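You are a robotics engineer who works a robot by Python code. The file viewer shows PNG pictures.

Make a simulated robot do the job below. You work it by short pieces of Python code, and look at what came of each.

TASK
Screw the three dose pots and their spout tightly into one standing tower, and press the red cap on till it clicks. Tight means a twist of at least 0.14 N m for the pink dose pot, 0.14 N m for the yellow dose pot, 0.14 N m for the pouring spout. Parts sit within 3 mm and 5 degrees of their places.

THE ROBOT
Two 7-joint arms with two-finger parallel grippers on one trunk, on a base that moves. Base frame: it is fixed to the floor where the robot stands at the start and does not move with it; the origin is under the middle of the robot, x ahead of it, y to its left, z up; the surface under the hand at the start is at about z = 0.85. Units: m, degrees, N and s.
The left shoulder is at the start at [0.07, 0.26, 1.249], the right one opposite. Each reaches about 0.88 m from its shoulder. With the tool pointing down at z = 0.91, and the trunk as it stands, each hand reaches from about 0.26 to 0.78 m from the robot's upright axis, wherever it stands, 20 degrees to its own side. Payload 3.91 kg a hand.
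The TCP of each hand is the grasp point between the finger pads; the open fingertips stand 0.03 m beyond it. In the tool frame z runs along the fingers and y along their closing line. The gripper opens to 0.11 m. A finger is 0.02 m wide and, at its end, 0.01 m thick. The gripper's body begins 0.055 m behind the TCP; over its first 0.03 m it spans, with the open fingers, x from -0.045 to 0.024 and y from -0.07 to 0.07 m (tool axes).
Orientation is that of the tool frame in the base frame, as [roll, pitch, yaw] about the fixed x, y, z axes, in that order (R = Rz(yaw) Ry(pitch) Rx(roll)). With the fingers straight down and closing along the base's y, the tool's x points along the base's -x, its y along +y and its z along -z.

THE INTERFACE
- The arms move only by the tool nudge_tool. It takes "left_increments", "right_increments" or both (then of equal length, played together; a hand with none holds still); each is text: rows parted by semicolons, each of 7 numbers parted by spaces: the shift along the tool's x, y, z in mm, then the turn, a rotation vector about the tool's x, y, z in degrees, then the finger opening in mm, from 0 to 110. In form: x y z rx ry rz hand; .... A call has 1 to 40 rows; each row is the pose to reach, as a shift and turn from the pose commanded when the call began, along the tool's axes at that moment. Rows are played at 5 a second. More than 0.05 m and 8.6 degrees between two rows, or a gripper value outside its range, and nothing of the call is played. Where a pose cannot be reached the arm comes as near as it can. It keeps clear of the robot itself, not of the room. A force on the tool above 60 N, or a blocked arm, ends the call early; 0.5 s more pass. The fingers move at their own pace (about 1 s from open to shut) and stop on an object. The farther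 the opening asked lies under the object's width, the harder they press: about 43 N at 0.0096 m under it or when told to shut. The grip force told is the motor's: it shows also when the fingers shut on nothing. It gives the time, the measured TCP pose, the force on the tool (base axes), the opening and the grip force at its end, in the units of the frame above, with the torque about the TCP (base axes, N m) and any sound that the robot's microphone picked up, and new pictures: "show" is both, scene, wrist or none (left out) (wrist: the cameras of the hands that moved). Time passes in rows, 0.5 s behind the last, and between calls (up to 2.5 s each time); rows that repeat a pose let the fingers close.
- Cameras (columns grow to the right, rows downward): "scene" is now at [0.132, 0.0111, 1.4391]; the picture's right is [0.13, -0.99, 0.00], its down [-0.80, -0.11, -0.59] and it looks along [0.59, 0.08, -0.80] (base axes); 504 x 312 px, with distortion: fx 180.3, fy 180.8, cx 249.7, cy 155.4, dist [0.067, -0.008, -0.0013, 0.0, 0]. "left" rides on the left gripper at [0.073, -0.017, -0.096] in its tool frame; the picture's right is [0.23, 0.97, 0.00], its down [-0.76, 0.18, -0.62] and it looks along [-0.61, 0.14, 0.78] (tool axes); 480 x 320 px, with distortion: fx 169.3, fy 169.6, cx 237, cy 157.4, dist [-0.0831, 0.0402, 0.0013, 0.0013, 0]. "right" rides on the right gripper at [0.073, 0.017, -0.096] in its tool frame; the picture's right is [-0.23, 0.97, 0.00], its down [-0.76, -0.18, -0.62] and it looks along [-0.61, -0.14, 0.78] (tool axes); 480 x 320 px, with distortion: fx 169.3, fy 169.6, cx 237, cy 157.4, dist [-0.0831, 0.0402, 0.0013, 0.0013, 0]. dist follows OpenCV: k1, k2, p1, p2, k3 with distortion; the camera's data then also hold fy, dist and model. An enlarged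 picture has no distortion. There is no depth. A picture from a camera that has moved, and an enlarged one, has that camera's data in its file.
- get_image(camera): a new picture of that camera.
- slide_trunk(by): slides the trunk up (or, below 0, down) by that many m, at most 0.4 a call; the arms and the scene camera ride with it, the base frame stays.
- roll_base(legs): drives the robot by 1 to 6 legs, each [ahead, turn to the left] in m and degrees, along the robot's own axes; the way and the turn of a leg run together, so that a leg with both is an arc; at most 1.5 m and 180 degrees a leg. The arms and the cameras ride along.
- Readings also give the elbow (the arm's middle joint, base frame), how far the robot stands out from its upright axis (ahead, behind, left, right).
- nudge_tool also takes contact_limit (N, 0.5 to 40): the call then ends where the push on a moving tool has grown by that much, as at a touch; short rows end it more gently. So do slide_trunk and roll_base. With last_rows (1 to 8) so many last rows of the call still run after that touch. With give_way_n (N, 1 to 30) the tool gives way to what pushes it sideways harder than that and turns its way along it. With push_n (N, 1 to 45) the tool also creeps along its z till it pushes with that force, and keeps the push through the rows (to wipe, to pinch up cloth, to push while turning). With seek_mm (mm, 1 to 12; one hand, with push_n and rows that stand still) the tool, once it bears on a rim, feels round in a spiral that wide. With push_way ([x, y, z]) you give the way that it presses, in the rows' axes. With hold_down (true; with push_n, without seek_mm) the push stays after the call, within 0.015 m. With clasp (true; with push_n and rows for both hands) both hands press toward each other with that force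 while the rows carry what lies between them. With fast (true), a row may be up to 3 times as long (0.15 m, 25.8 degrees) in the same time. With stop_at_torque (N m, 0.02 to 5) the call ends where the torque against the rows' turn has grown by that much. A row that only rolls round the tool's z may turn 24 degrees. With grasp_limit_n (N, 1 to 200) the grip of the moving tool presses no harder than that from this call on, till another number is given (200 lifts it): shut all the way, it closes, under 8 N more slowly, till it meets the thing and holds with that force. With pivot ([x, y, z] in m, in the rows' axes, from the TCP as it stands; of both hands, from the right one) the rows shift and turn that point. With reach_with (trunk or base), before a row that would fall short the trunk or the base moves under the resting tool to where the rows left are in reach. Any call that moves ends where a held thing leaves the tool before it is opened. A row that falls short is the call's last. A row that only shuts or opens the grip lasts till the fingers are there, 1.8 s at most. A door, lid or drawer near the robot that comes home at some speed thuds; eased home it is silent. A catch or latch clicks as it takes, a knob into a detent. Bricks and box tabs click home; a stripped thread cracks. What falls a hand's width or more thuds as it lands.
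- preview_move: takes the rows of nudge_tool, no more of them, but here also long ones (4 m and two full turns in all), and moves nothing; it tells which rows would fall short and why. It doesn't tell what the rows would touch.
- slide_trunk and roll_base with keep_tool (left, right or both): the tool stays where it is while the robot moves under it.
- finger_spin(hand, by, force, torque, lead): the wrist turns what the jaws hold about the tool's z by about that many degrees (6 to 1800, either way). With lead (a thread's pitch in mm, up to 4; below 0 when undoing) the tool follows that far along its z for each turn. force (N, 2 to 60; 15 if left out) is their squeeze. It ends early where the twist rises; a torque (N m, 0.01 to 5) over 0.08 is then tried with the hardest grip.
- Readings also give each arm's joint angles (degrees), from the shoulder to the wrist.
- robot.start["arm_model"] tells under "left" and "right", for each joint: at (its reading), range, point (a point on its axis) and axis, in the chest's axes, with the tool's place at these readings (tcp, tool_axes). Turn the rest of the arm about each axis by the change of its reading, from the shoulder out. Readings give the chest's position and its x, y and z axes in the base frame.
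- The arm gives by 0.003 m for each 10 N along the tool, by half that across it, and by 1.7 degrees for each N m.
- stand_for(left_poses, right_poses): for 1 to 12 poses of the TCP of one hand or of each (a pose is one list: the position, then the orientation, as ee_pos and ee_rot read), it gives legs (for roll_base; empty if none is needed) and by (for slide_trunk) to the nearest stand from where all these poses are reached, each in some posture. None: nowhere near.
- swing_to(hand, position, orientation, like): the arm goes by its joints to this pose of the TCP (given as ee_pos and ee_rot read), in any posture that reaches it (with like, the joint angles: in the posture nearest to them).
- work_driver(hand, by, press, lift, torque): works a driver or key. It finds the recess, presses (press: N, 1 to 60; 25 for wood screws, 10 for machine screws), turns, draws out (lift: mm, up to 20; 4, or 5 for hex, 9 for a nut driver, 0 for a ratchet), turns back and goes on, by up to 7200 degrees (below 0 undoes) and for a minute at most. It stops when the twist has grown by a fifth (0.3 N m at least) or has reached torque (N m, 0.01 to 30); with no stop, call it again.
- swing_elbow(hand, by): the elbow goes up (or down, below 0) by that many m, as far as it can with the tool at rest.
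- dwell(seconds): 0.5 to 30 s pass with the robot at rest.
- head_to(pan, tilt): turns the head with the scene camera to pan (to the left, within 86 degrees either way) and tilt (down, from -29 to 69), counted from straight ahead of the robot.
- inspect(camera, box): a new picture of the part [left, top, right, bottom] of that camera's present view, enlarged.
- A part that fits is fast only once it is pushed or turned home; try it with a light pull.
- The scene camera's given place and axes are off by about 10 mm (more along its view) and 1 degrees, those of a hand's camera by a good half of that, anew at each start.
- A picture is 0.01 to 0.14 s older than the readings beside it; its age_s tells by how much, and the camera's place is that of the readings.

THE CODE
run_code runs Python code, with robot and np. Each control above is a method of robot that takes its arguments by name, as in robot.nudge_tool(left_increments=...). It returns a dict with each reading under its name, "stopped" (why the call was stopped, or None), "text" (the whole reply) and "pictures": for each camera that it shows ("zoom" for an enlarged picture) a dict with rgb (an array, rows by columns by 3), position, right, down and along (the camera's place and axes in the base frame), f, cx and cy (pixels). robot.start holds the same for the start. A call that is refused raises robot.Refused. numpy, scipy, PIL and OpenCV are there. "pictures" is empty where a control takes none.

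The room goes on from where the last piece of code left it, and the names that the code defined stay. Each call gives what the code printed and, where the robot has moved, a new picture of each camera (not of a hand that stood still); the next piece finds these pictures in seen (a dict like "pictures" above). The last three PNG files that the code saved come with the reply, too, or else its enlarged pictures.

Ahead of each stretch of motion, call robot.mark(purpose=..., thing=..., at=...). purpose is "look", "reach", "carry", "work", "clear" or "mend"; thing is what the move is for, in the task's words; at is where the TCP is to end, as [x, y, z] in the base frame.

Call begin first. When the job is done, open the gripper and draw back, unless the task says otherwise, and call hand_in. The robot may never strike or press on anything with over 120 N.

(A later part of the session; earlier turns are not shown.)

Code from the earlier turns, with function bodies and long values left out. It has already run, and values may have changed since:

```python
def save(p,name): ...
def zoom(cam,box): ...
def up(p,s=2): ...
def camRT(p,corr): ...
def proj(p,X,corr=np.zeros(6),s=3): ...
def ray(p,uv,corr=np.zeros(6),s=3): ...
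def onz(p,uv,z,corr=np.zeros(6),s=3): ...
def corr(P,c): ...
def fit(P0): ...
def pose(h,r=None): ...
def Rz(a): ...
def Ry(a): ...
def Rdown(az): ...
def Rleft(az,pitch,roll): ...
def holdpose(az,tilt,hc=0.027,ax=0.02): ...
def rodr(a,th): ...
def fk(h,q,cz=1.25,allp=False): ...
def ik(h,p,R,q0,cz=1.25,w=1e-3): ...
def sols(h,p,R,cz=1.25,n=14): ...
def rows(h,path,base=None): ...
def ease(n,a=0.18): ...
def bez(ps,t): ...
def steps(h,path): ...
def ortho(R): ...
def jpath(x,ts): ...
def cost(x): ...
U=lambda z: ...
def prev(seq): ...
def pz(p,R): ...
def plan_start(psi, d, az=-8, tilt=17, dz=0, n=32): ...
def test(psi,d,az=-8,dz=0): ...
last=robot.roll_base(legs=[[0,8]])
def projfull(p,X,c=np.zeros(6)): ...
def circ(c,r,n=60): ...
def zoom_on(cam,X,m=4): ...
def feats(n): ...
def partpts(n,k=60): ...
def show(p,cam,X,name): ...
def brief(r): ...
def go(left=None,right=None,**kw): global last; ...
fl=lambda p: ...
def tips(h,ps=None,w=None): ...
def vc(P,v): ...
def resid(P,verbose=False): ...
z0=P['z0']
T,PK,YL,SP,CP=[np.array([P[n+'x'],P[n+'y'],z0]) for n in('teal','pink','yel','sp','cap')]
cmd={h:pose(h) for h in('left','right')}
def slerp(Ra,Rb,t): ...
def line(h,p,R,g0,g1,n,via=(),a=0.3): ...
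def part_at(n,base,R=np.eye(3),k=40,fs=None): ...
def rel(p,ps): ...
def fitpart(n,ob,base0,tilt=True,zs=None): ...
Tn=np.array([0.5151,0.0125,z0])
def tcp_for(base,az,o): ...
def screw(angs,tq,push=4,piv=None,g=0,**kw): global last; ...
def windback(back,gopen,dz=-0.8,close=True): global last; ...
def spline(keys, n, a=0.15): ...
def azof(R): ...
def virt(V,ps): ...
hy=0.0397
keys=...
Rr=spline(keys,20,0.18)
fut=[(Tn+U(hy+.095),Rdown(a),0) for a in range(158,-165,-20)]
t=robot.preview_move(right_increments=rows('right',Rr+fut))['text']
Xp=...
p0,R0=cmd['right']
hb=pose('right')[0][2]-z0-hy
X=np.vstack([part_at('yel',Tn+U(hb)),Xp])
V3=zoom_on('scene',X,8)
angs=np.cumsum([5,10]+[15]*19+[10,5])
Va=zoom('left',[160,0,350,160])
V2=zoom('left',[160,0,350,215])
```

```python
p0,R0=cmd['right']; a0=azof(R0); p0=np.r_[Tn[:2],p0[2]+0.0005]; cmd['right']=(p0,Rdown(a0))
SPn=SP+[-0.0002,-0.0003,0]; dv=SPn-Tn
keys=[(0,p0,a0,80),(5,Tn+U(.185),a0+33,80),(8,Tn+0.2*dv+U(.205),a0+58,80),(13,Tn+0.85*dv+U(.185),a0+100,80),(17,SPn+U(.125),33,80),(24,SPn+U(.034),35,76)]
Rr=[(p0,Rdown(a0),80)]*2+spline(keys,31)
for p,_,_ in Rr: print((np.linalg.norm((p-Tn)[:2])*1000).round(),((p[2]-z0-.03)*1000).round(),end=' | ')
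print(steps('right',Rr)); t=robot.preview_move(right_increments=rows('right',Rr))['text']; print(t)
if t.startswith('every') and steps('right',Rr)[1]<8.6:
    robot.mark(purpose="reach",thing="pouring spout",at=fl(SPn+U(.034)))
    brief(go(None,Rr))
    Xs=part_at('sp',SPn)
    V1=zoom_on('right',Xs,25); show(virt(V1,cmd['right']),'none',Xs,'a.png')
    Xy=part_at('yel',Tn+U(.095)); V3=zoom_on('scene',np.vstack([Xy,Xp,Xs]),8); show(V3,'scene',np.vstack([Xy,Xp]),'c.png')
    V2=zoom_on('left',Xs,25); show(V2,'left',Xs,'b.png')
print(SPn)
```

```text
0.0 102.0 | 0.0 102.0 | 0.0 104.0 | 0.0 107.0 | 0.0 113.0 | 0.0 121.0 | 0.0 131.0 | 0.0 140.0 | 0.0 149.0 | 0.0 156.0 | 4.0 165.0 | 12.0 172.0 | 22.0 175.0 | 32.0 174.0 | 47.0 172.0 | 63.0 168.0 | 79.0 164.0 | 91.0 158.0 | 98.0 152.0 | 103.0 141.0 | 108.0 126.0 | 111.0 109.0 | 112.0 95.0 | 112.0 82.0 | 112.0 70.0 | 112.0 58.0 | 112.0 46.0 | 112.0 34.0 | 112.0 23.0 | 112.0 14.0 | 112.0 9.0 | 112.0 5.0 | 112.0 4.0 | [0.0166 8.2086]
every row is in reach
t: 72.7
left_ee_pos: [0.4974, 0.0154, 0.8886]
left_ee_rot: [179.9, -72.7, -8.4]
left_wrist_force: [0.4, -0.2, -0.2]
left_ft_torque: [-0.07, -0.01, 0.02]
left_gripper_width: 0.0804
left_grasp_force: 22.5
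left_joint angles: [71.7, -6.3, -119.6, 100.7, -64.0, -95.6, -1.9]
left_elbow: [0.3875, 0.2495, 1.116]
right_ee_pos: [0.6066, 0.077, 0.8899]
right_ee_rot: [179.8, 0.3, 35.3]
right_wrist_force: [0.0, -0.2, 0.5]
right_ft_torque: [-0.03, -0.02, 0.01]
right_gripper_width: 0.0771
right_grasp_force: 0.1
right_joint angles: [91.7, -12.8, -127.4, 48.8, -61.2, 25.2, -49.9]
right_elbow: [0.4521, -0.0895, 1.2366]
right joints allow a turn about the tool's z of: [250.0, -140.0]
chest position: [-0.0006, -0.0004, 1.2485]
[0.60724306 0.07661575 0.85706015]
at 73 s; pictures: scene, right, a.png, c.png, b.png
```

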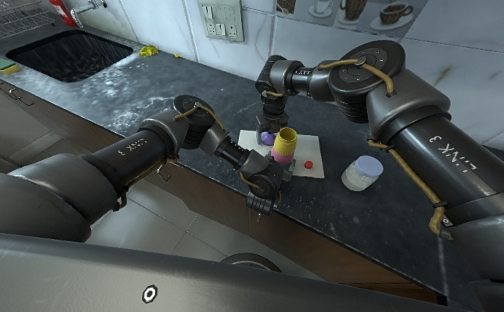

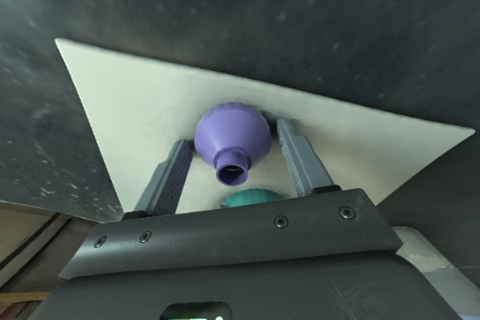

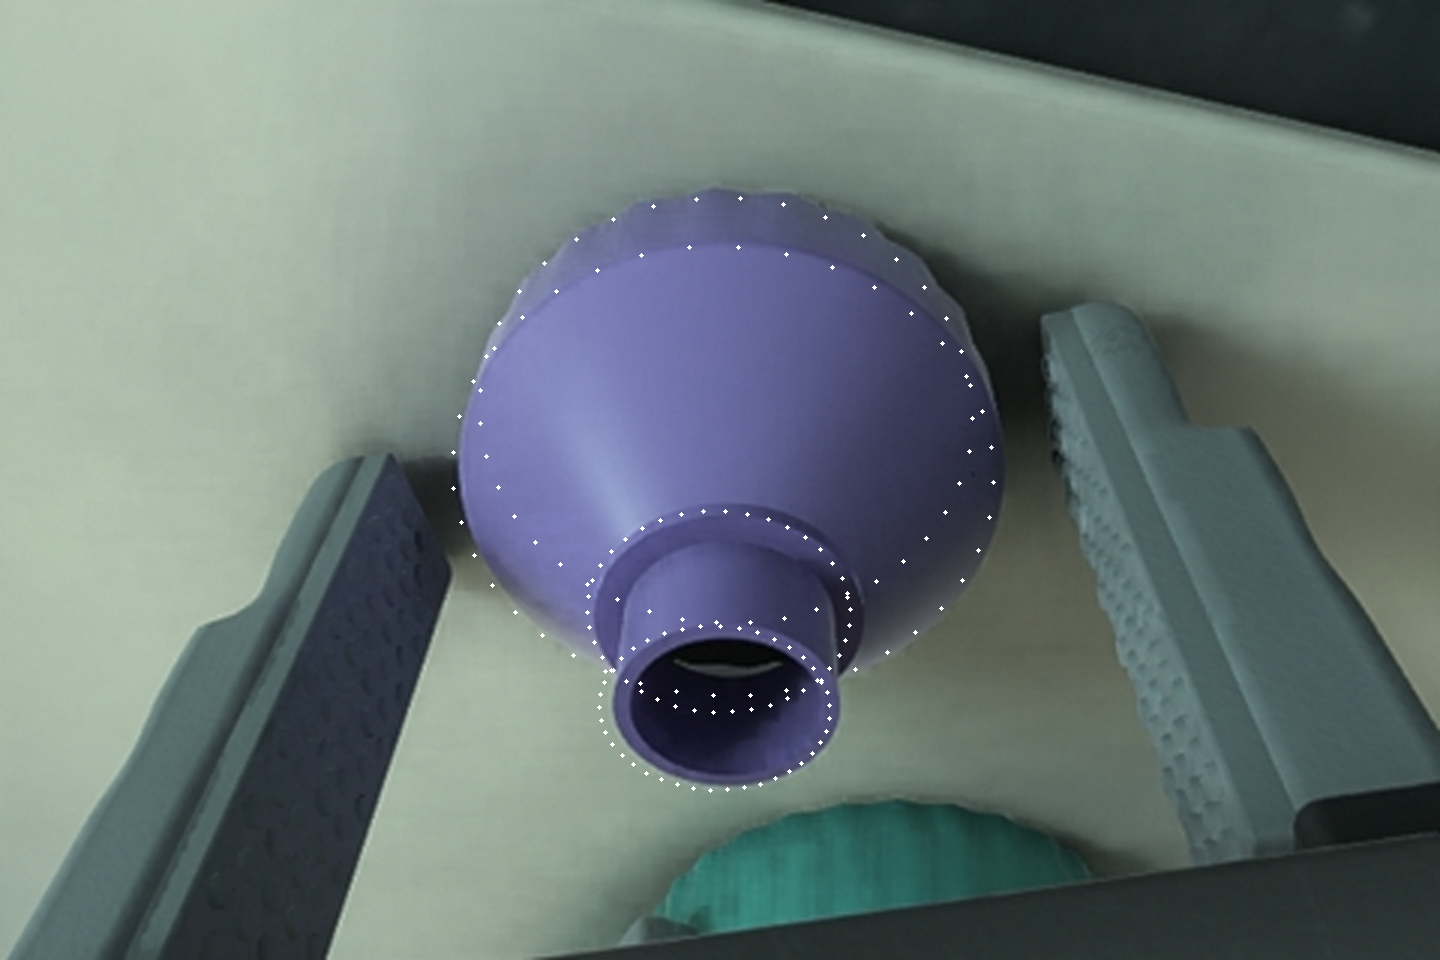

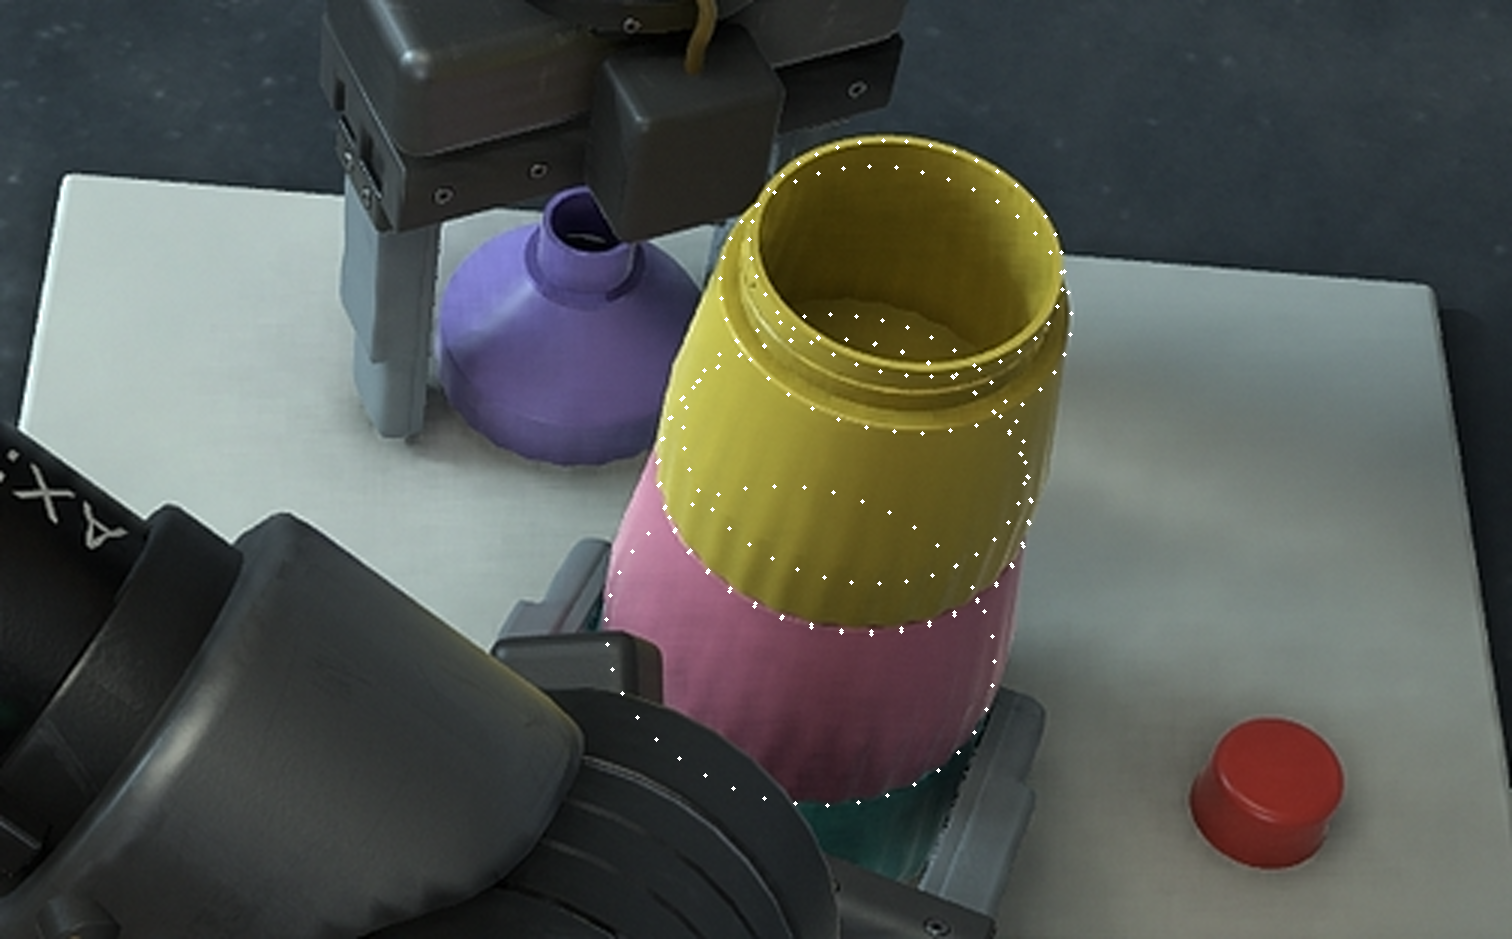

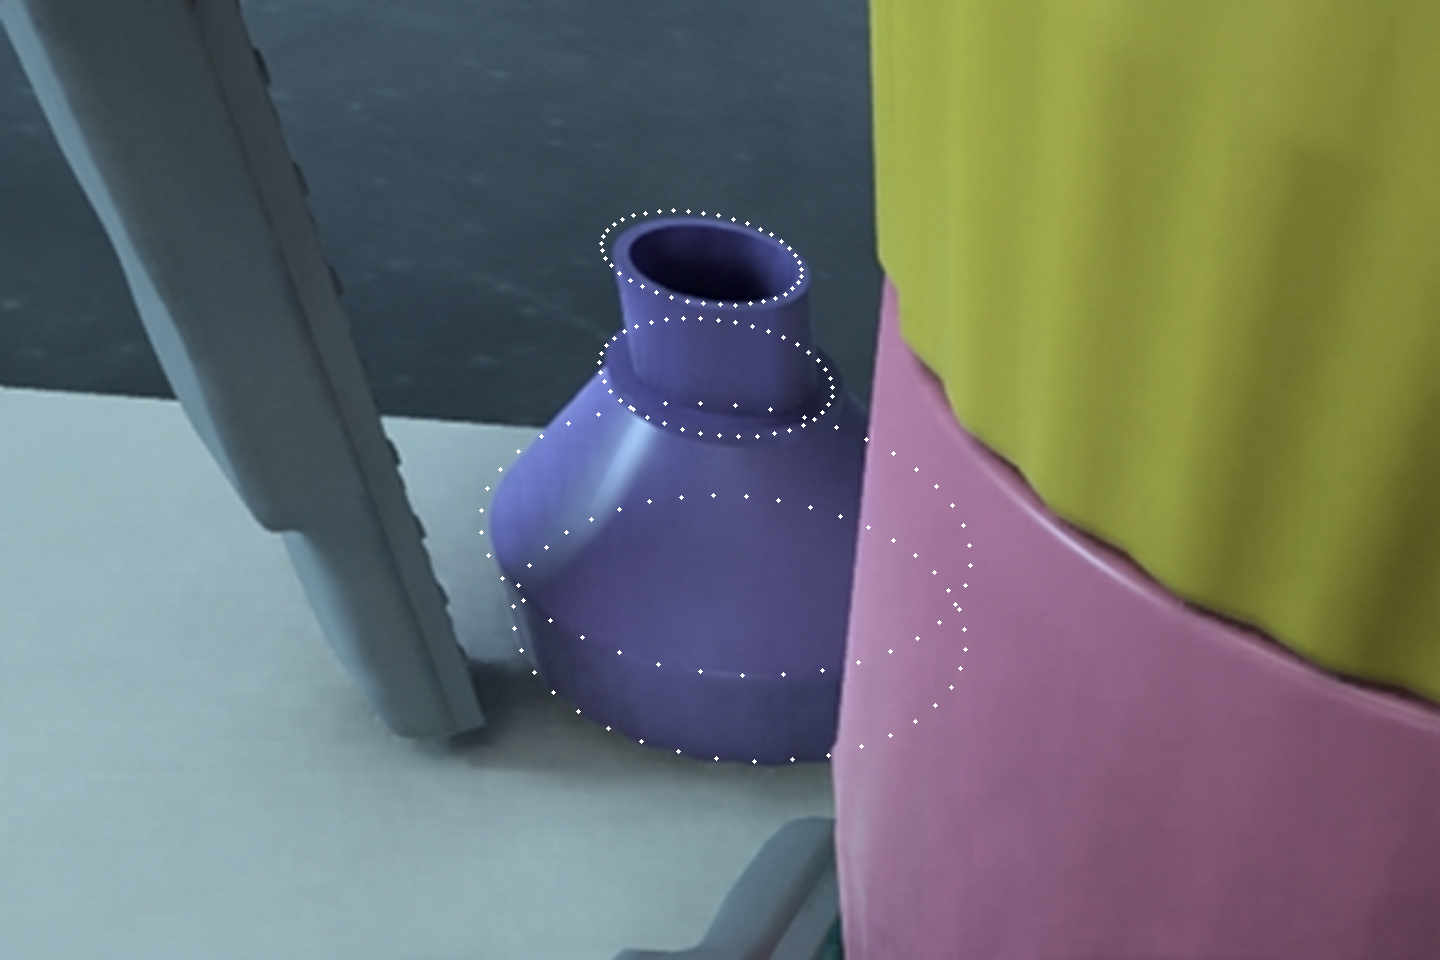

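```python
brief(go(None,[(*cmd['right'],0)],grasp_limit_n=25))
p0,R0=cmd['right']; hs=0.0335
o_s=np.array([0.0005,0,hs]); Tt=Tn+[0.0002,0,0]
e_=tcp_for(Tt+U(.1645),150,o_s)
keys=[(0,p0,35,0),(5,p0+U(.08),40,0),(10,Tn+0.85*dv+U(hs+.158),74,0),(13,Tn+0.55*dv+U(hs+.178),98,0),(17.5,Tn+0.1*dv+U(hs+.178),134,0),(20.5,e_,150,0)]
Rr=spline(keys,24,0.16)
for p,_,_ in Rr: print((np.linalg.norm((p-Tn)[:2])*1000).round(),((p[2]-z0-hs)*1000).round(),end=' | ')
fut=[(Tn+U(hs+.15),Rdown(a),0) for a in range(150,-166,-21)]
print(steps('right',Rr)); t=robot.preview_move(right_increments=rows('right',Rr+fut))['text']; print(t)
if t.startswith('every') and steps('right',Rr)[1]<8.6 and 0.057<last['right_gripper_width']<0.063:
    robot.mark(purpose="carry",thing="pouring spout",at=fl(Tn+U(hs+.152)))
    brief(go(None,Rr))
    Xs=part_at('sp',Tt+U(.1645)); Xy=part_at('yel',Tt+U(.095))
    X=np.vstack([Xy,Xs])
    V1=zoom_on('right',X,12); V3=zoom_on('scene',X,4)
    show(virt(V1,cmd['right']),'none',X,'a.png'); show(V3,'scene',X,'c.png')
```

```text
t: 73.6
left_ee_pos: [0.4974, 0.0153, 0.8886]
left_ee_rot: [179.9, -72.7, -8.5]
left_wrist_force: [-0.9, -0.6, 0.5]
left_mean force: [-0.17, -0.13, 0.38]
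left_ft_torque: [-0.04, 0.01, 0.02]
left_gripper_width: 0.0804
left_grasp_force: 22.9
left_joint angles: [71.7, -6.3, -119.6, 100.7, -64.0, -95.6, -1.9]
left_elbow: [0.3889, 0.2483, 1.114]
right_ee_pos: [0.6063, 0.077, 0.8902]
right_ee_rot: [179.9, 0.2, 35.7]
right_wrist_force: [-0.6, -0.3, 1.4]
right_mean force: [-0.05, 0.21, 0.18]
right_ft_torque: [-0.03, 0.02, -0.05]
right_gripper_width: 0.0608
right_grasp_force: 23.8
right_joint angles: [91.6, -12.8, -127.5, 48.6, -61.0, 25.3, -50.3]
right_elbow: [0.4507, -0.0913, 1.2439]
right joints allow a turn about the tool's z of: [250.0, -140.0]
chest position: [-0.0006, -0.0004, 1.2485]
112.0 3.0 | 112.0 9.0 | 112.0 20.0 | 112.0 35.0 | 112.0 51.0 | 112.0 67.0 | 112.0 83.0 | 111.0 100.0 | 108.0 118.0 | 104.0 135.0 | 99.0 150.0 | 94.0 160.0 | 84.0 169.0 | 71.0 176.0 | 58.0 178.0 | 45.0 178.0 | 32.0 178.0 | 20.0 178.0 | 12.0 178.0 | 7.0 176.0 | 3.0 172.0 | 1.0 168.0 | 1.0 165.0 | 1.0 165.0 | [0.0181 8.6544]
every row is in reach
at 74 s; pictures: scene, right
```

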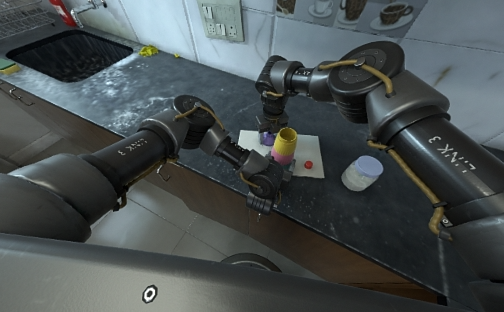

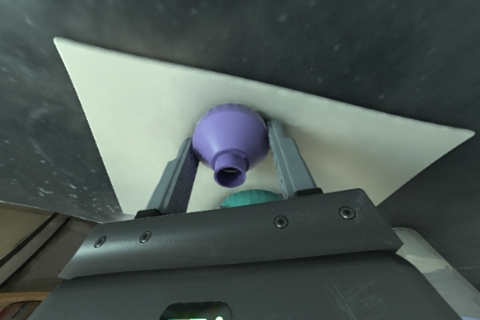

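```python
Rr=spline(keys,25,0.16)
print(steps('right',Rr))
robot.mark(purpose="carry",thing="pouring spout",at=fl(Tn+U(hs+.152)))
brief(go(None,Rr))
Xs=part_at('sp',Tt+U(.1645)); Xy=part_at('yel',Tt+U(.095))
X=np.vstack([Xy,Xs])
V1=zoom_on('right',X,12); V3=zoom_on('scene',X,4)
show(virt(V1,cmd['right']),'none',X,'a.png'); show(V3,'scene',X,'c.png')
```

```text
[0.0173 8.3092]
t: 78.9
left_ee_pos: [0.4974, 0.0152, 0.8886]
left_ee_rot: [179.9, -72.7, -8.5]
left_wrist_force: [0.6, 0.2, -0.7]
left_ft_torque: [-0.01, -0.02, -0.03]
left_gripper_width: 0.0804
left_grasp_force: 22.6
left_joint angles: [71.7, -6.3, -119.8, 100.7, -64.0, -95.6, -1.8]
left_elbow: [0.3901, 0.2488, 1.1168]
right_ee_pos: [0.5154, 0.0137, 1.0542]
right_ee_rot: [-179.7, -0.3, 150.7]
right_wrist_force: [-0.3, -0.7, 0.5]
right_ft_torque: [0.0, -0.01, -0.02]
right_gripper_width: 0.0608
right_grasp_force: 23.7
right_joint angles: [122.3, 1.6, -128.2, 98.5, -49.2, 27.3, -136.9]
right_elbow: [0.4339, -0.1877, 1.4379]
right joints allow a turn about the tool's z of: [320.0, -40.0]
chest position: [-0.0005, -0.0005, 1.249]
at 79 s; pictures: scene, right, a.png, c.png
```

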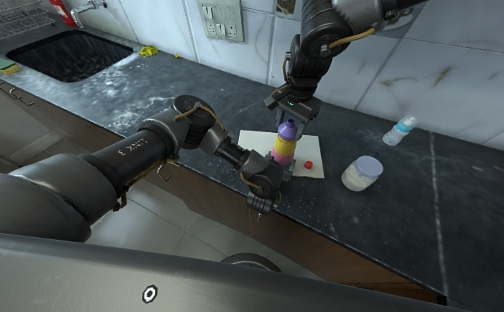

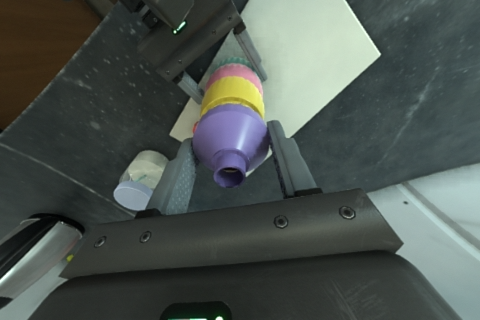

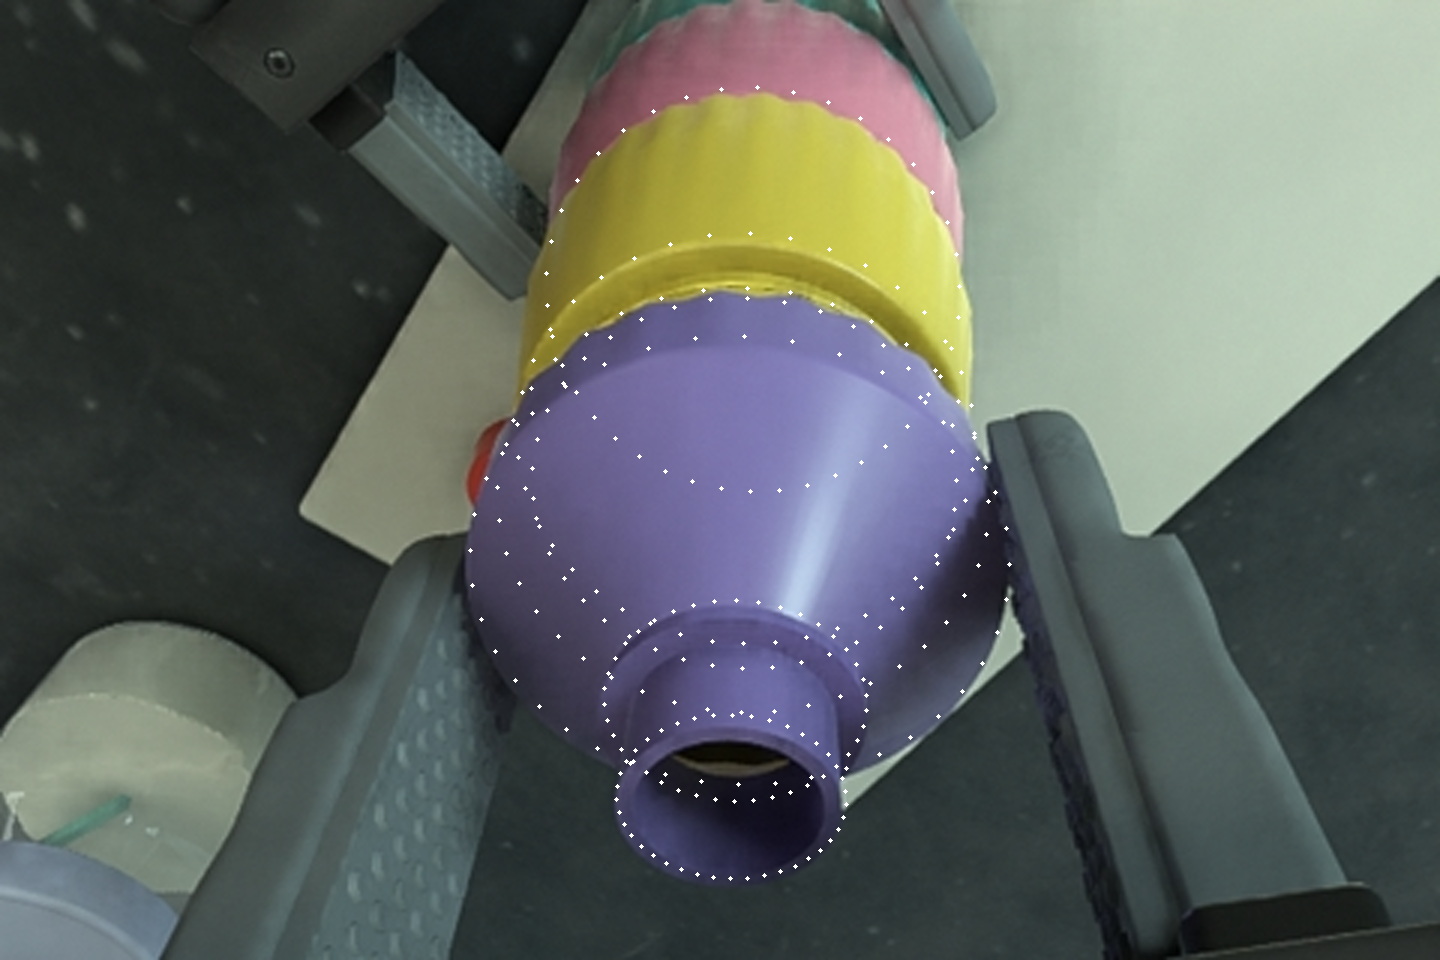

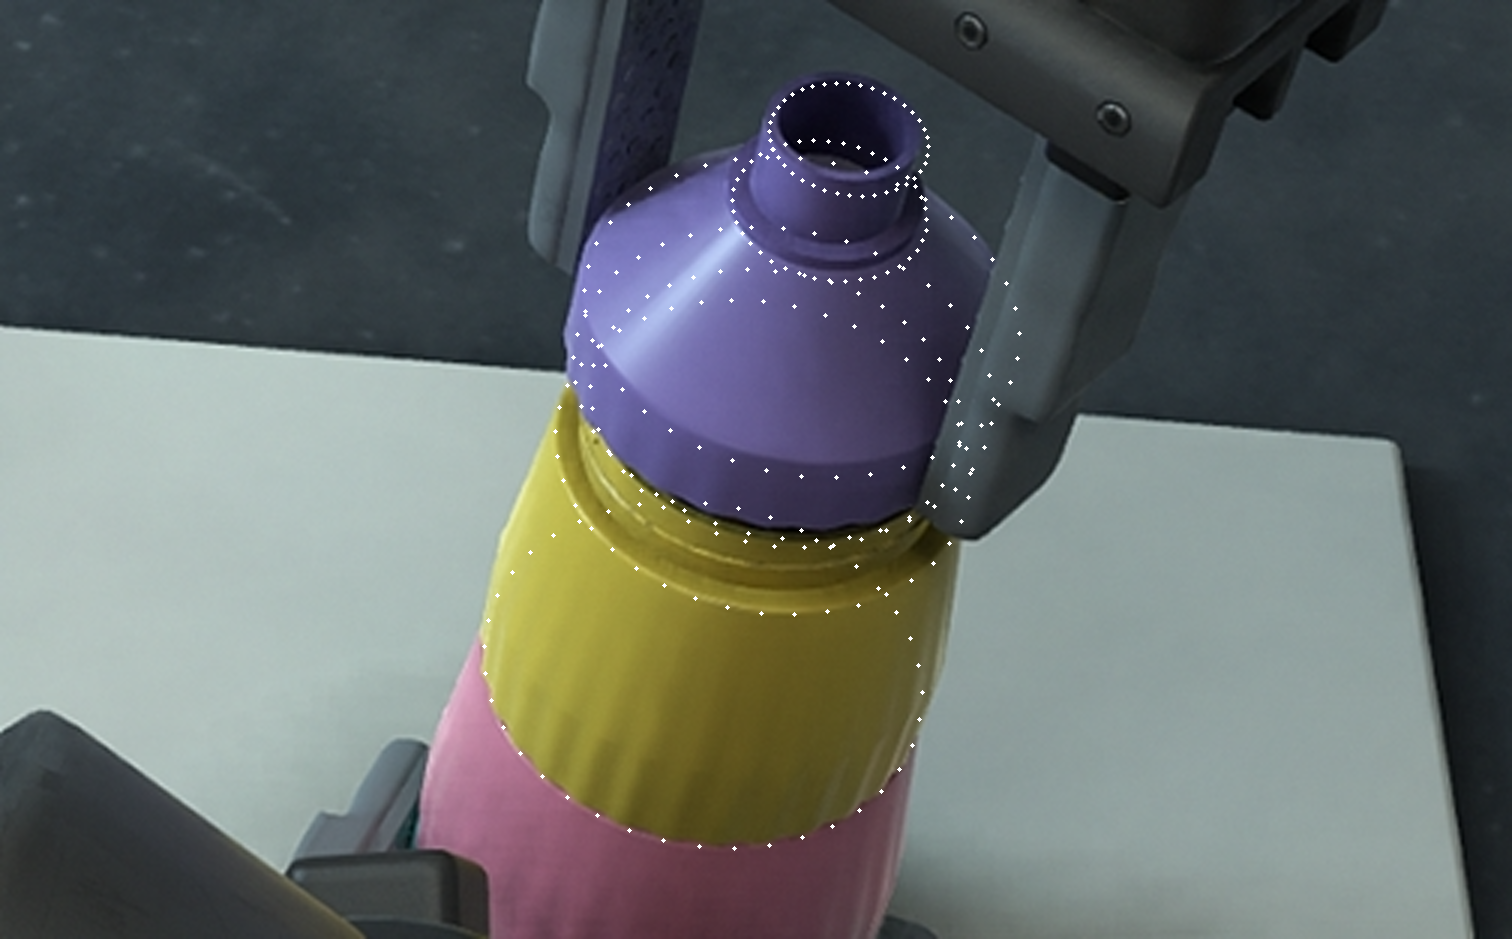

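```python
p0,R0=cmd['right']
brief(go(None,[(p0+[-0.0004,-0.0009,-d/1000],R0,0) for d in(3,6,8,9.5,11,12,13,14,15,16,17)],contact_limit=3))
hb=pose('right')[0][2]-z0-hs; print('base h',hb)
X=np.vstack([part_at('sp',Tt+U(hb)),Xy])
V1=zoom_on('right',X,12); V3=zoom_on('scene',X,4)
show(V1,'right',None,'a.png'); show(V3,'scene',X,'c.png')
```

```text
t: 81.1
left_ee_pos: [0.4974, 0.0152, 0.8887]
left_ee_rot: [179.8, -72.7, -8.4]
left_wrist_force: [-0.9, -0.3, 0.6]
left_ft_torque: [-0.06, 0.01, -0.05]
left_gripper_width: 0.0804
left_grasp_force: 23.0
left_joint angles: [71.8, -6.4, -119.8, 100.7, -64.0, -95.5, -1.7]
left_elbow: [0.3909, 0.2479, 1.1148]
right_ee_pos: [0.5154, 0.012, 1.0422]
right_ee_rot: [-179.7, -0.3, 150.5]
right_wrist_force: [-0.4, 1.2, 0.9]
right_ft_torque: [0.05, -0.06, 0.0]
right_gripper_width: 0.0608
right_grasp_force: 24.0
right_joint angles: [121.0, 1.6, -128.6, 98.7, -48.8, 25.8, -136.8]
right_elbow: [0.4353, -0.1838, 1.4277]
right joints allow a turn about the tool's z of: [320.0, -40.0]
chest position: [-0.0006, -0.0006, 1.249]
stopped in row 8 (right hand): the force on the tool changed by as much as was asked; the commanded pose now lies on the row's line, as far along as the tool got
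base h 0.15163985117505582
at 81 s; pictures: scene, right, a.png, c.png
```

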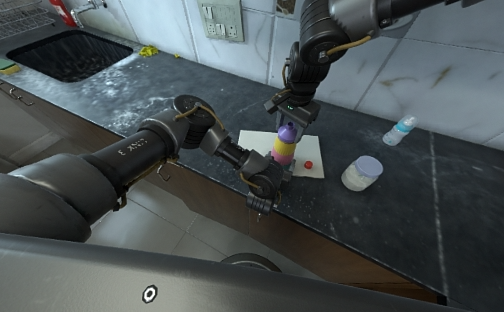

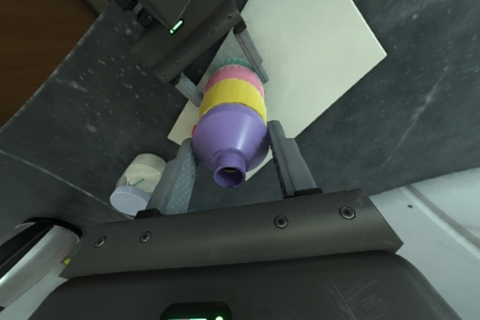

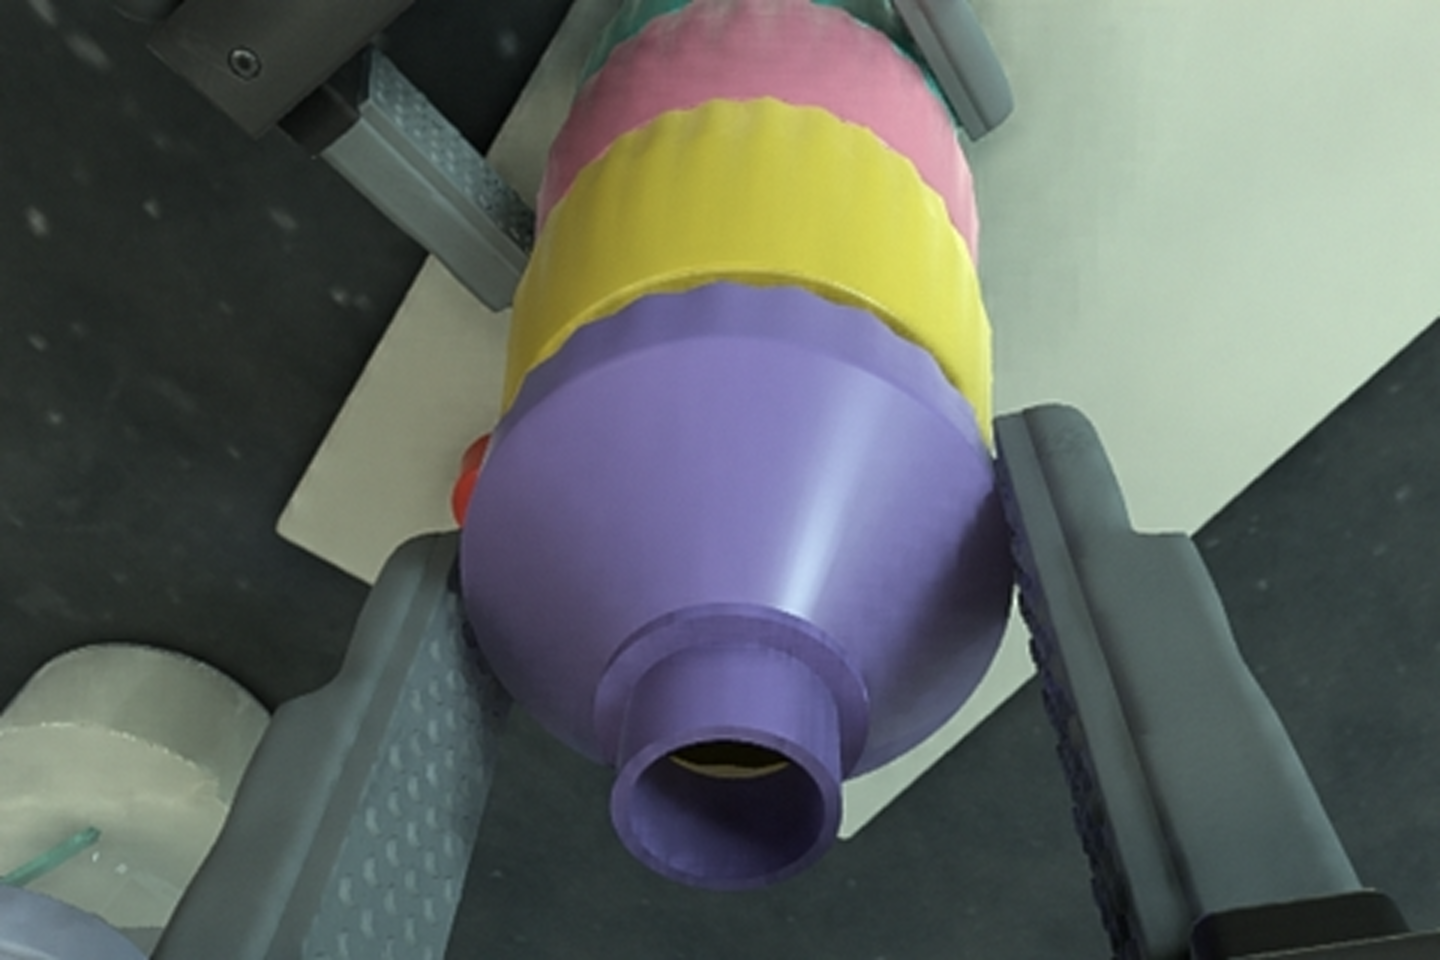

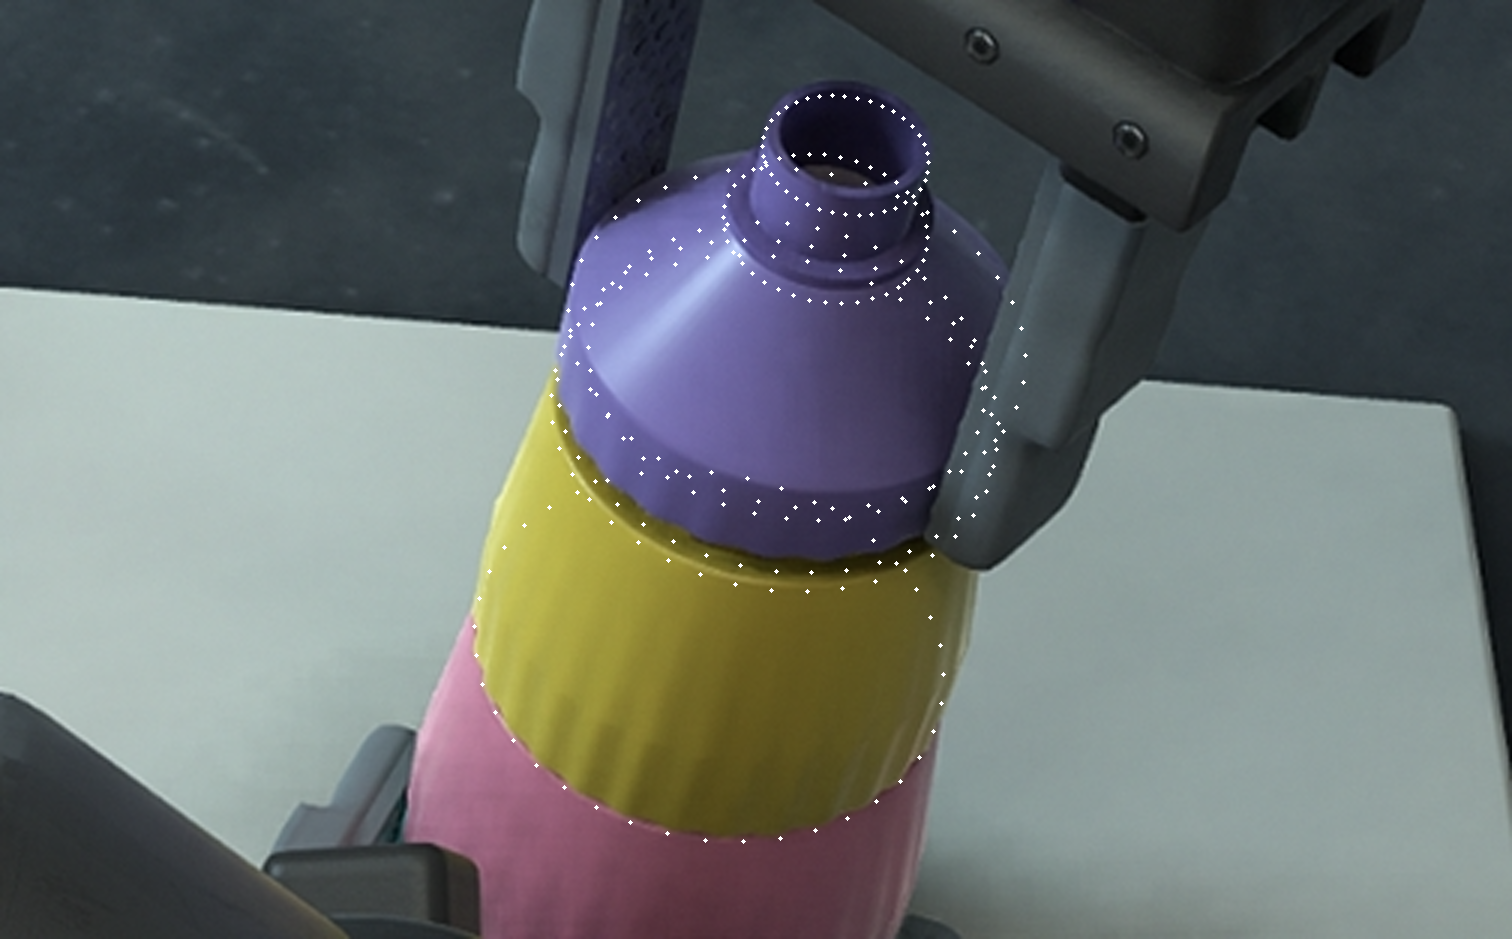

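```python
robot.mark(purpose="work",thing="pouring spout",at=fl(Tn+U(hs+.148)))
angs=np.cumsum([6,11]+[15]*18+[12,6]); print(angs[-1])
screw(angs,0.2); print('base h',pose('right')[0][2]-z0-hs)
X=np.vstack([part_at('sp',Tt+U(.1485)),Xy])
Va=zoom_on('scene',X,4); show(Va,'scene',None,'a.png')
if not last['stopped'] and pose('right')[0][2]-z0-hs<hb-0.001:
    windback(205,69,dz=-1.3)
    if not last['stopped']: screw(np.cumsum([3]+[5.1]*39),0.2)
print('base h',pose('right')[0][2]-z0-hs)
V1=zoom_on('right',X,12); V3=zoom_on('scene',X,4)
show(V1,'right',None,'b.png'); show(V3,'scene',None,'c.png')
```

```text
305
t: 86.0
left_ee_pos: [0.4973, 0.0152, 0.8885]
left_ee_rot: [-180.0, -72.8, -8.6]
left_wrist_force: [-0.4, -1.7, 0.1]
left_ft_torque: [0.01, -0.02, -0.04]
left_gripper_width: 0.0804
left_grasp_force: 22.8
left_joint angles: [71.8, -6.4, -120.0, 100.6, -64.0, -95.6, -1.7]
left_elbow: [0.3914, 0.2486, 1.1188]
right_ee_pos: [0.5149, 0.0122, 1.0397]
right_ee_rot: [179.8, -0.2, -154.5]
right_wrist_force: [0.0, 0.1, 2.8]
right_ft_torque: [-0.02, 0.03, 0.01]
right_gripper_width: 0.0608
right_grasp_force: 23.9
right_joint angles: [101.3, 8.5, -96.2, 93.1, -84.9, 11.2, 157.1]
right_elbow: [0.4755, -0.22, 1.3196]
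right joints allow a turn about the tool's z of: [10.0, -350.0]
chest position: [-0.0008, -0.0005, 1.249]
base h 0.14913985117505588
every row is in reach
t: 89.5
left_ee_pos: [0.4975, 0.0152, 0.8888]
left_ee_rot: [-179.7, -72.8, -8.8]
left_wrist_force: [0.3, 0.8, -0.2]
left_mean force: [-0.33, -0.03, 0.8]
left_ft_torque: [-0.01, -0.04, 0.03]
left_gripper_width: 0.0804
left_grasp_force: 22.0
left_joint angles: [71.7, -6.3, -119.6, 100.7, -64.1, -95.7, -2.0]
left_elbow: [0.3876, 0.2486, 1.1151]
right_ee_pos: [0.5154, 0.0118, 1.0398]
right_ee_rot: [-179.9, 0.3, 50.7]
right_wrist_force: [-0.4, -0.4, 0.6]
right_mean force: [-0.12, 0.2, -0.06]
right_ft_torque: [-0.01, 0.05, 0.0]
right_gripper_width: 0.0608
right_grasp_force: 17.5
right_joint angles: [120.5, 1.6, -128.4, 98.6, -49.2, 25.3, -37.2]
right_elbow: [0.4374, -0.1885, 1.423]
right joints allow a turn about the tool's z of: [220.0, -140.0]
chest position: [-0.0007, -0.0005, 1.2485]
t: 96.1
left_ee_pos: [0.4978, 0.015, 0.8887]
left_ee_rot: [-179.6, -72.7, -9.2]
left_wrist_force: [1.2, -0.1, 1.8]
left_ft_torque: [-0.02, -0.04, 0.13]
left_gripper_width: 0.0804
left_grasp_force: 22.8
left_joint angles: [71.8, -6.3, -119.7, 100.7, -64.1, -95.5, -1.9]
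left_elbow: [0.3904, 0.2496, 1.1136]
right_ee_pos: [0.5155, 0.0124, 1.0375]
right_ee_rot: [179.7, 0.1, -84.7]
right_wrist_force: [0.2, 0.4, 0.4]
right_ft_torque: [-0.01, -0.02, -0.12]
right_gripper_width: 0.061
right_grasp_force: 25.1
right_joint angles: [108.3, 7.4, -107.8, 95.4, -72.9, 17.0, 90.5]
right_elbow: [0.4691, -0.2121, 1.3564]
right joints allow a turn about the tool's z of: [80.0, -280.0]
chest position: [-0.0006, -0.0006, 1.2485]
stopped in row 28 (right hand): the torque grew by the amount asked; the commanded pose is now the measured one
base h 0.1469398511750559
at 96 s; pictures: scene, right, a.png, b.png, c.png
```

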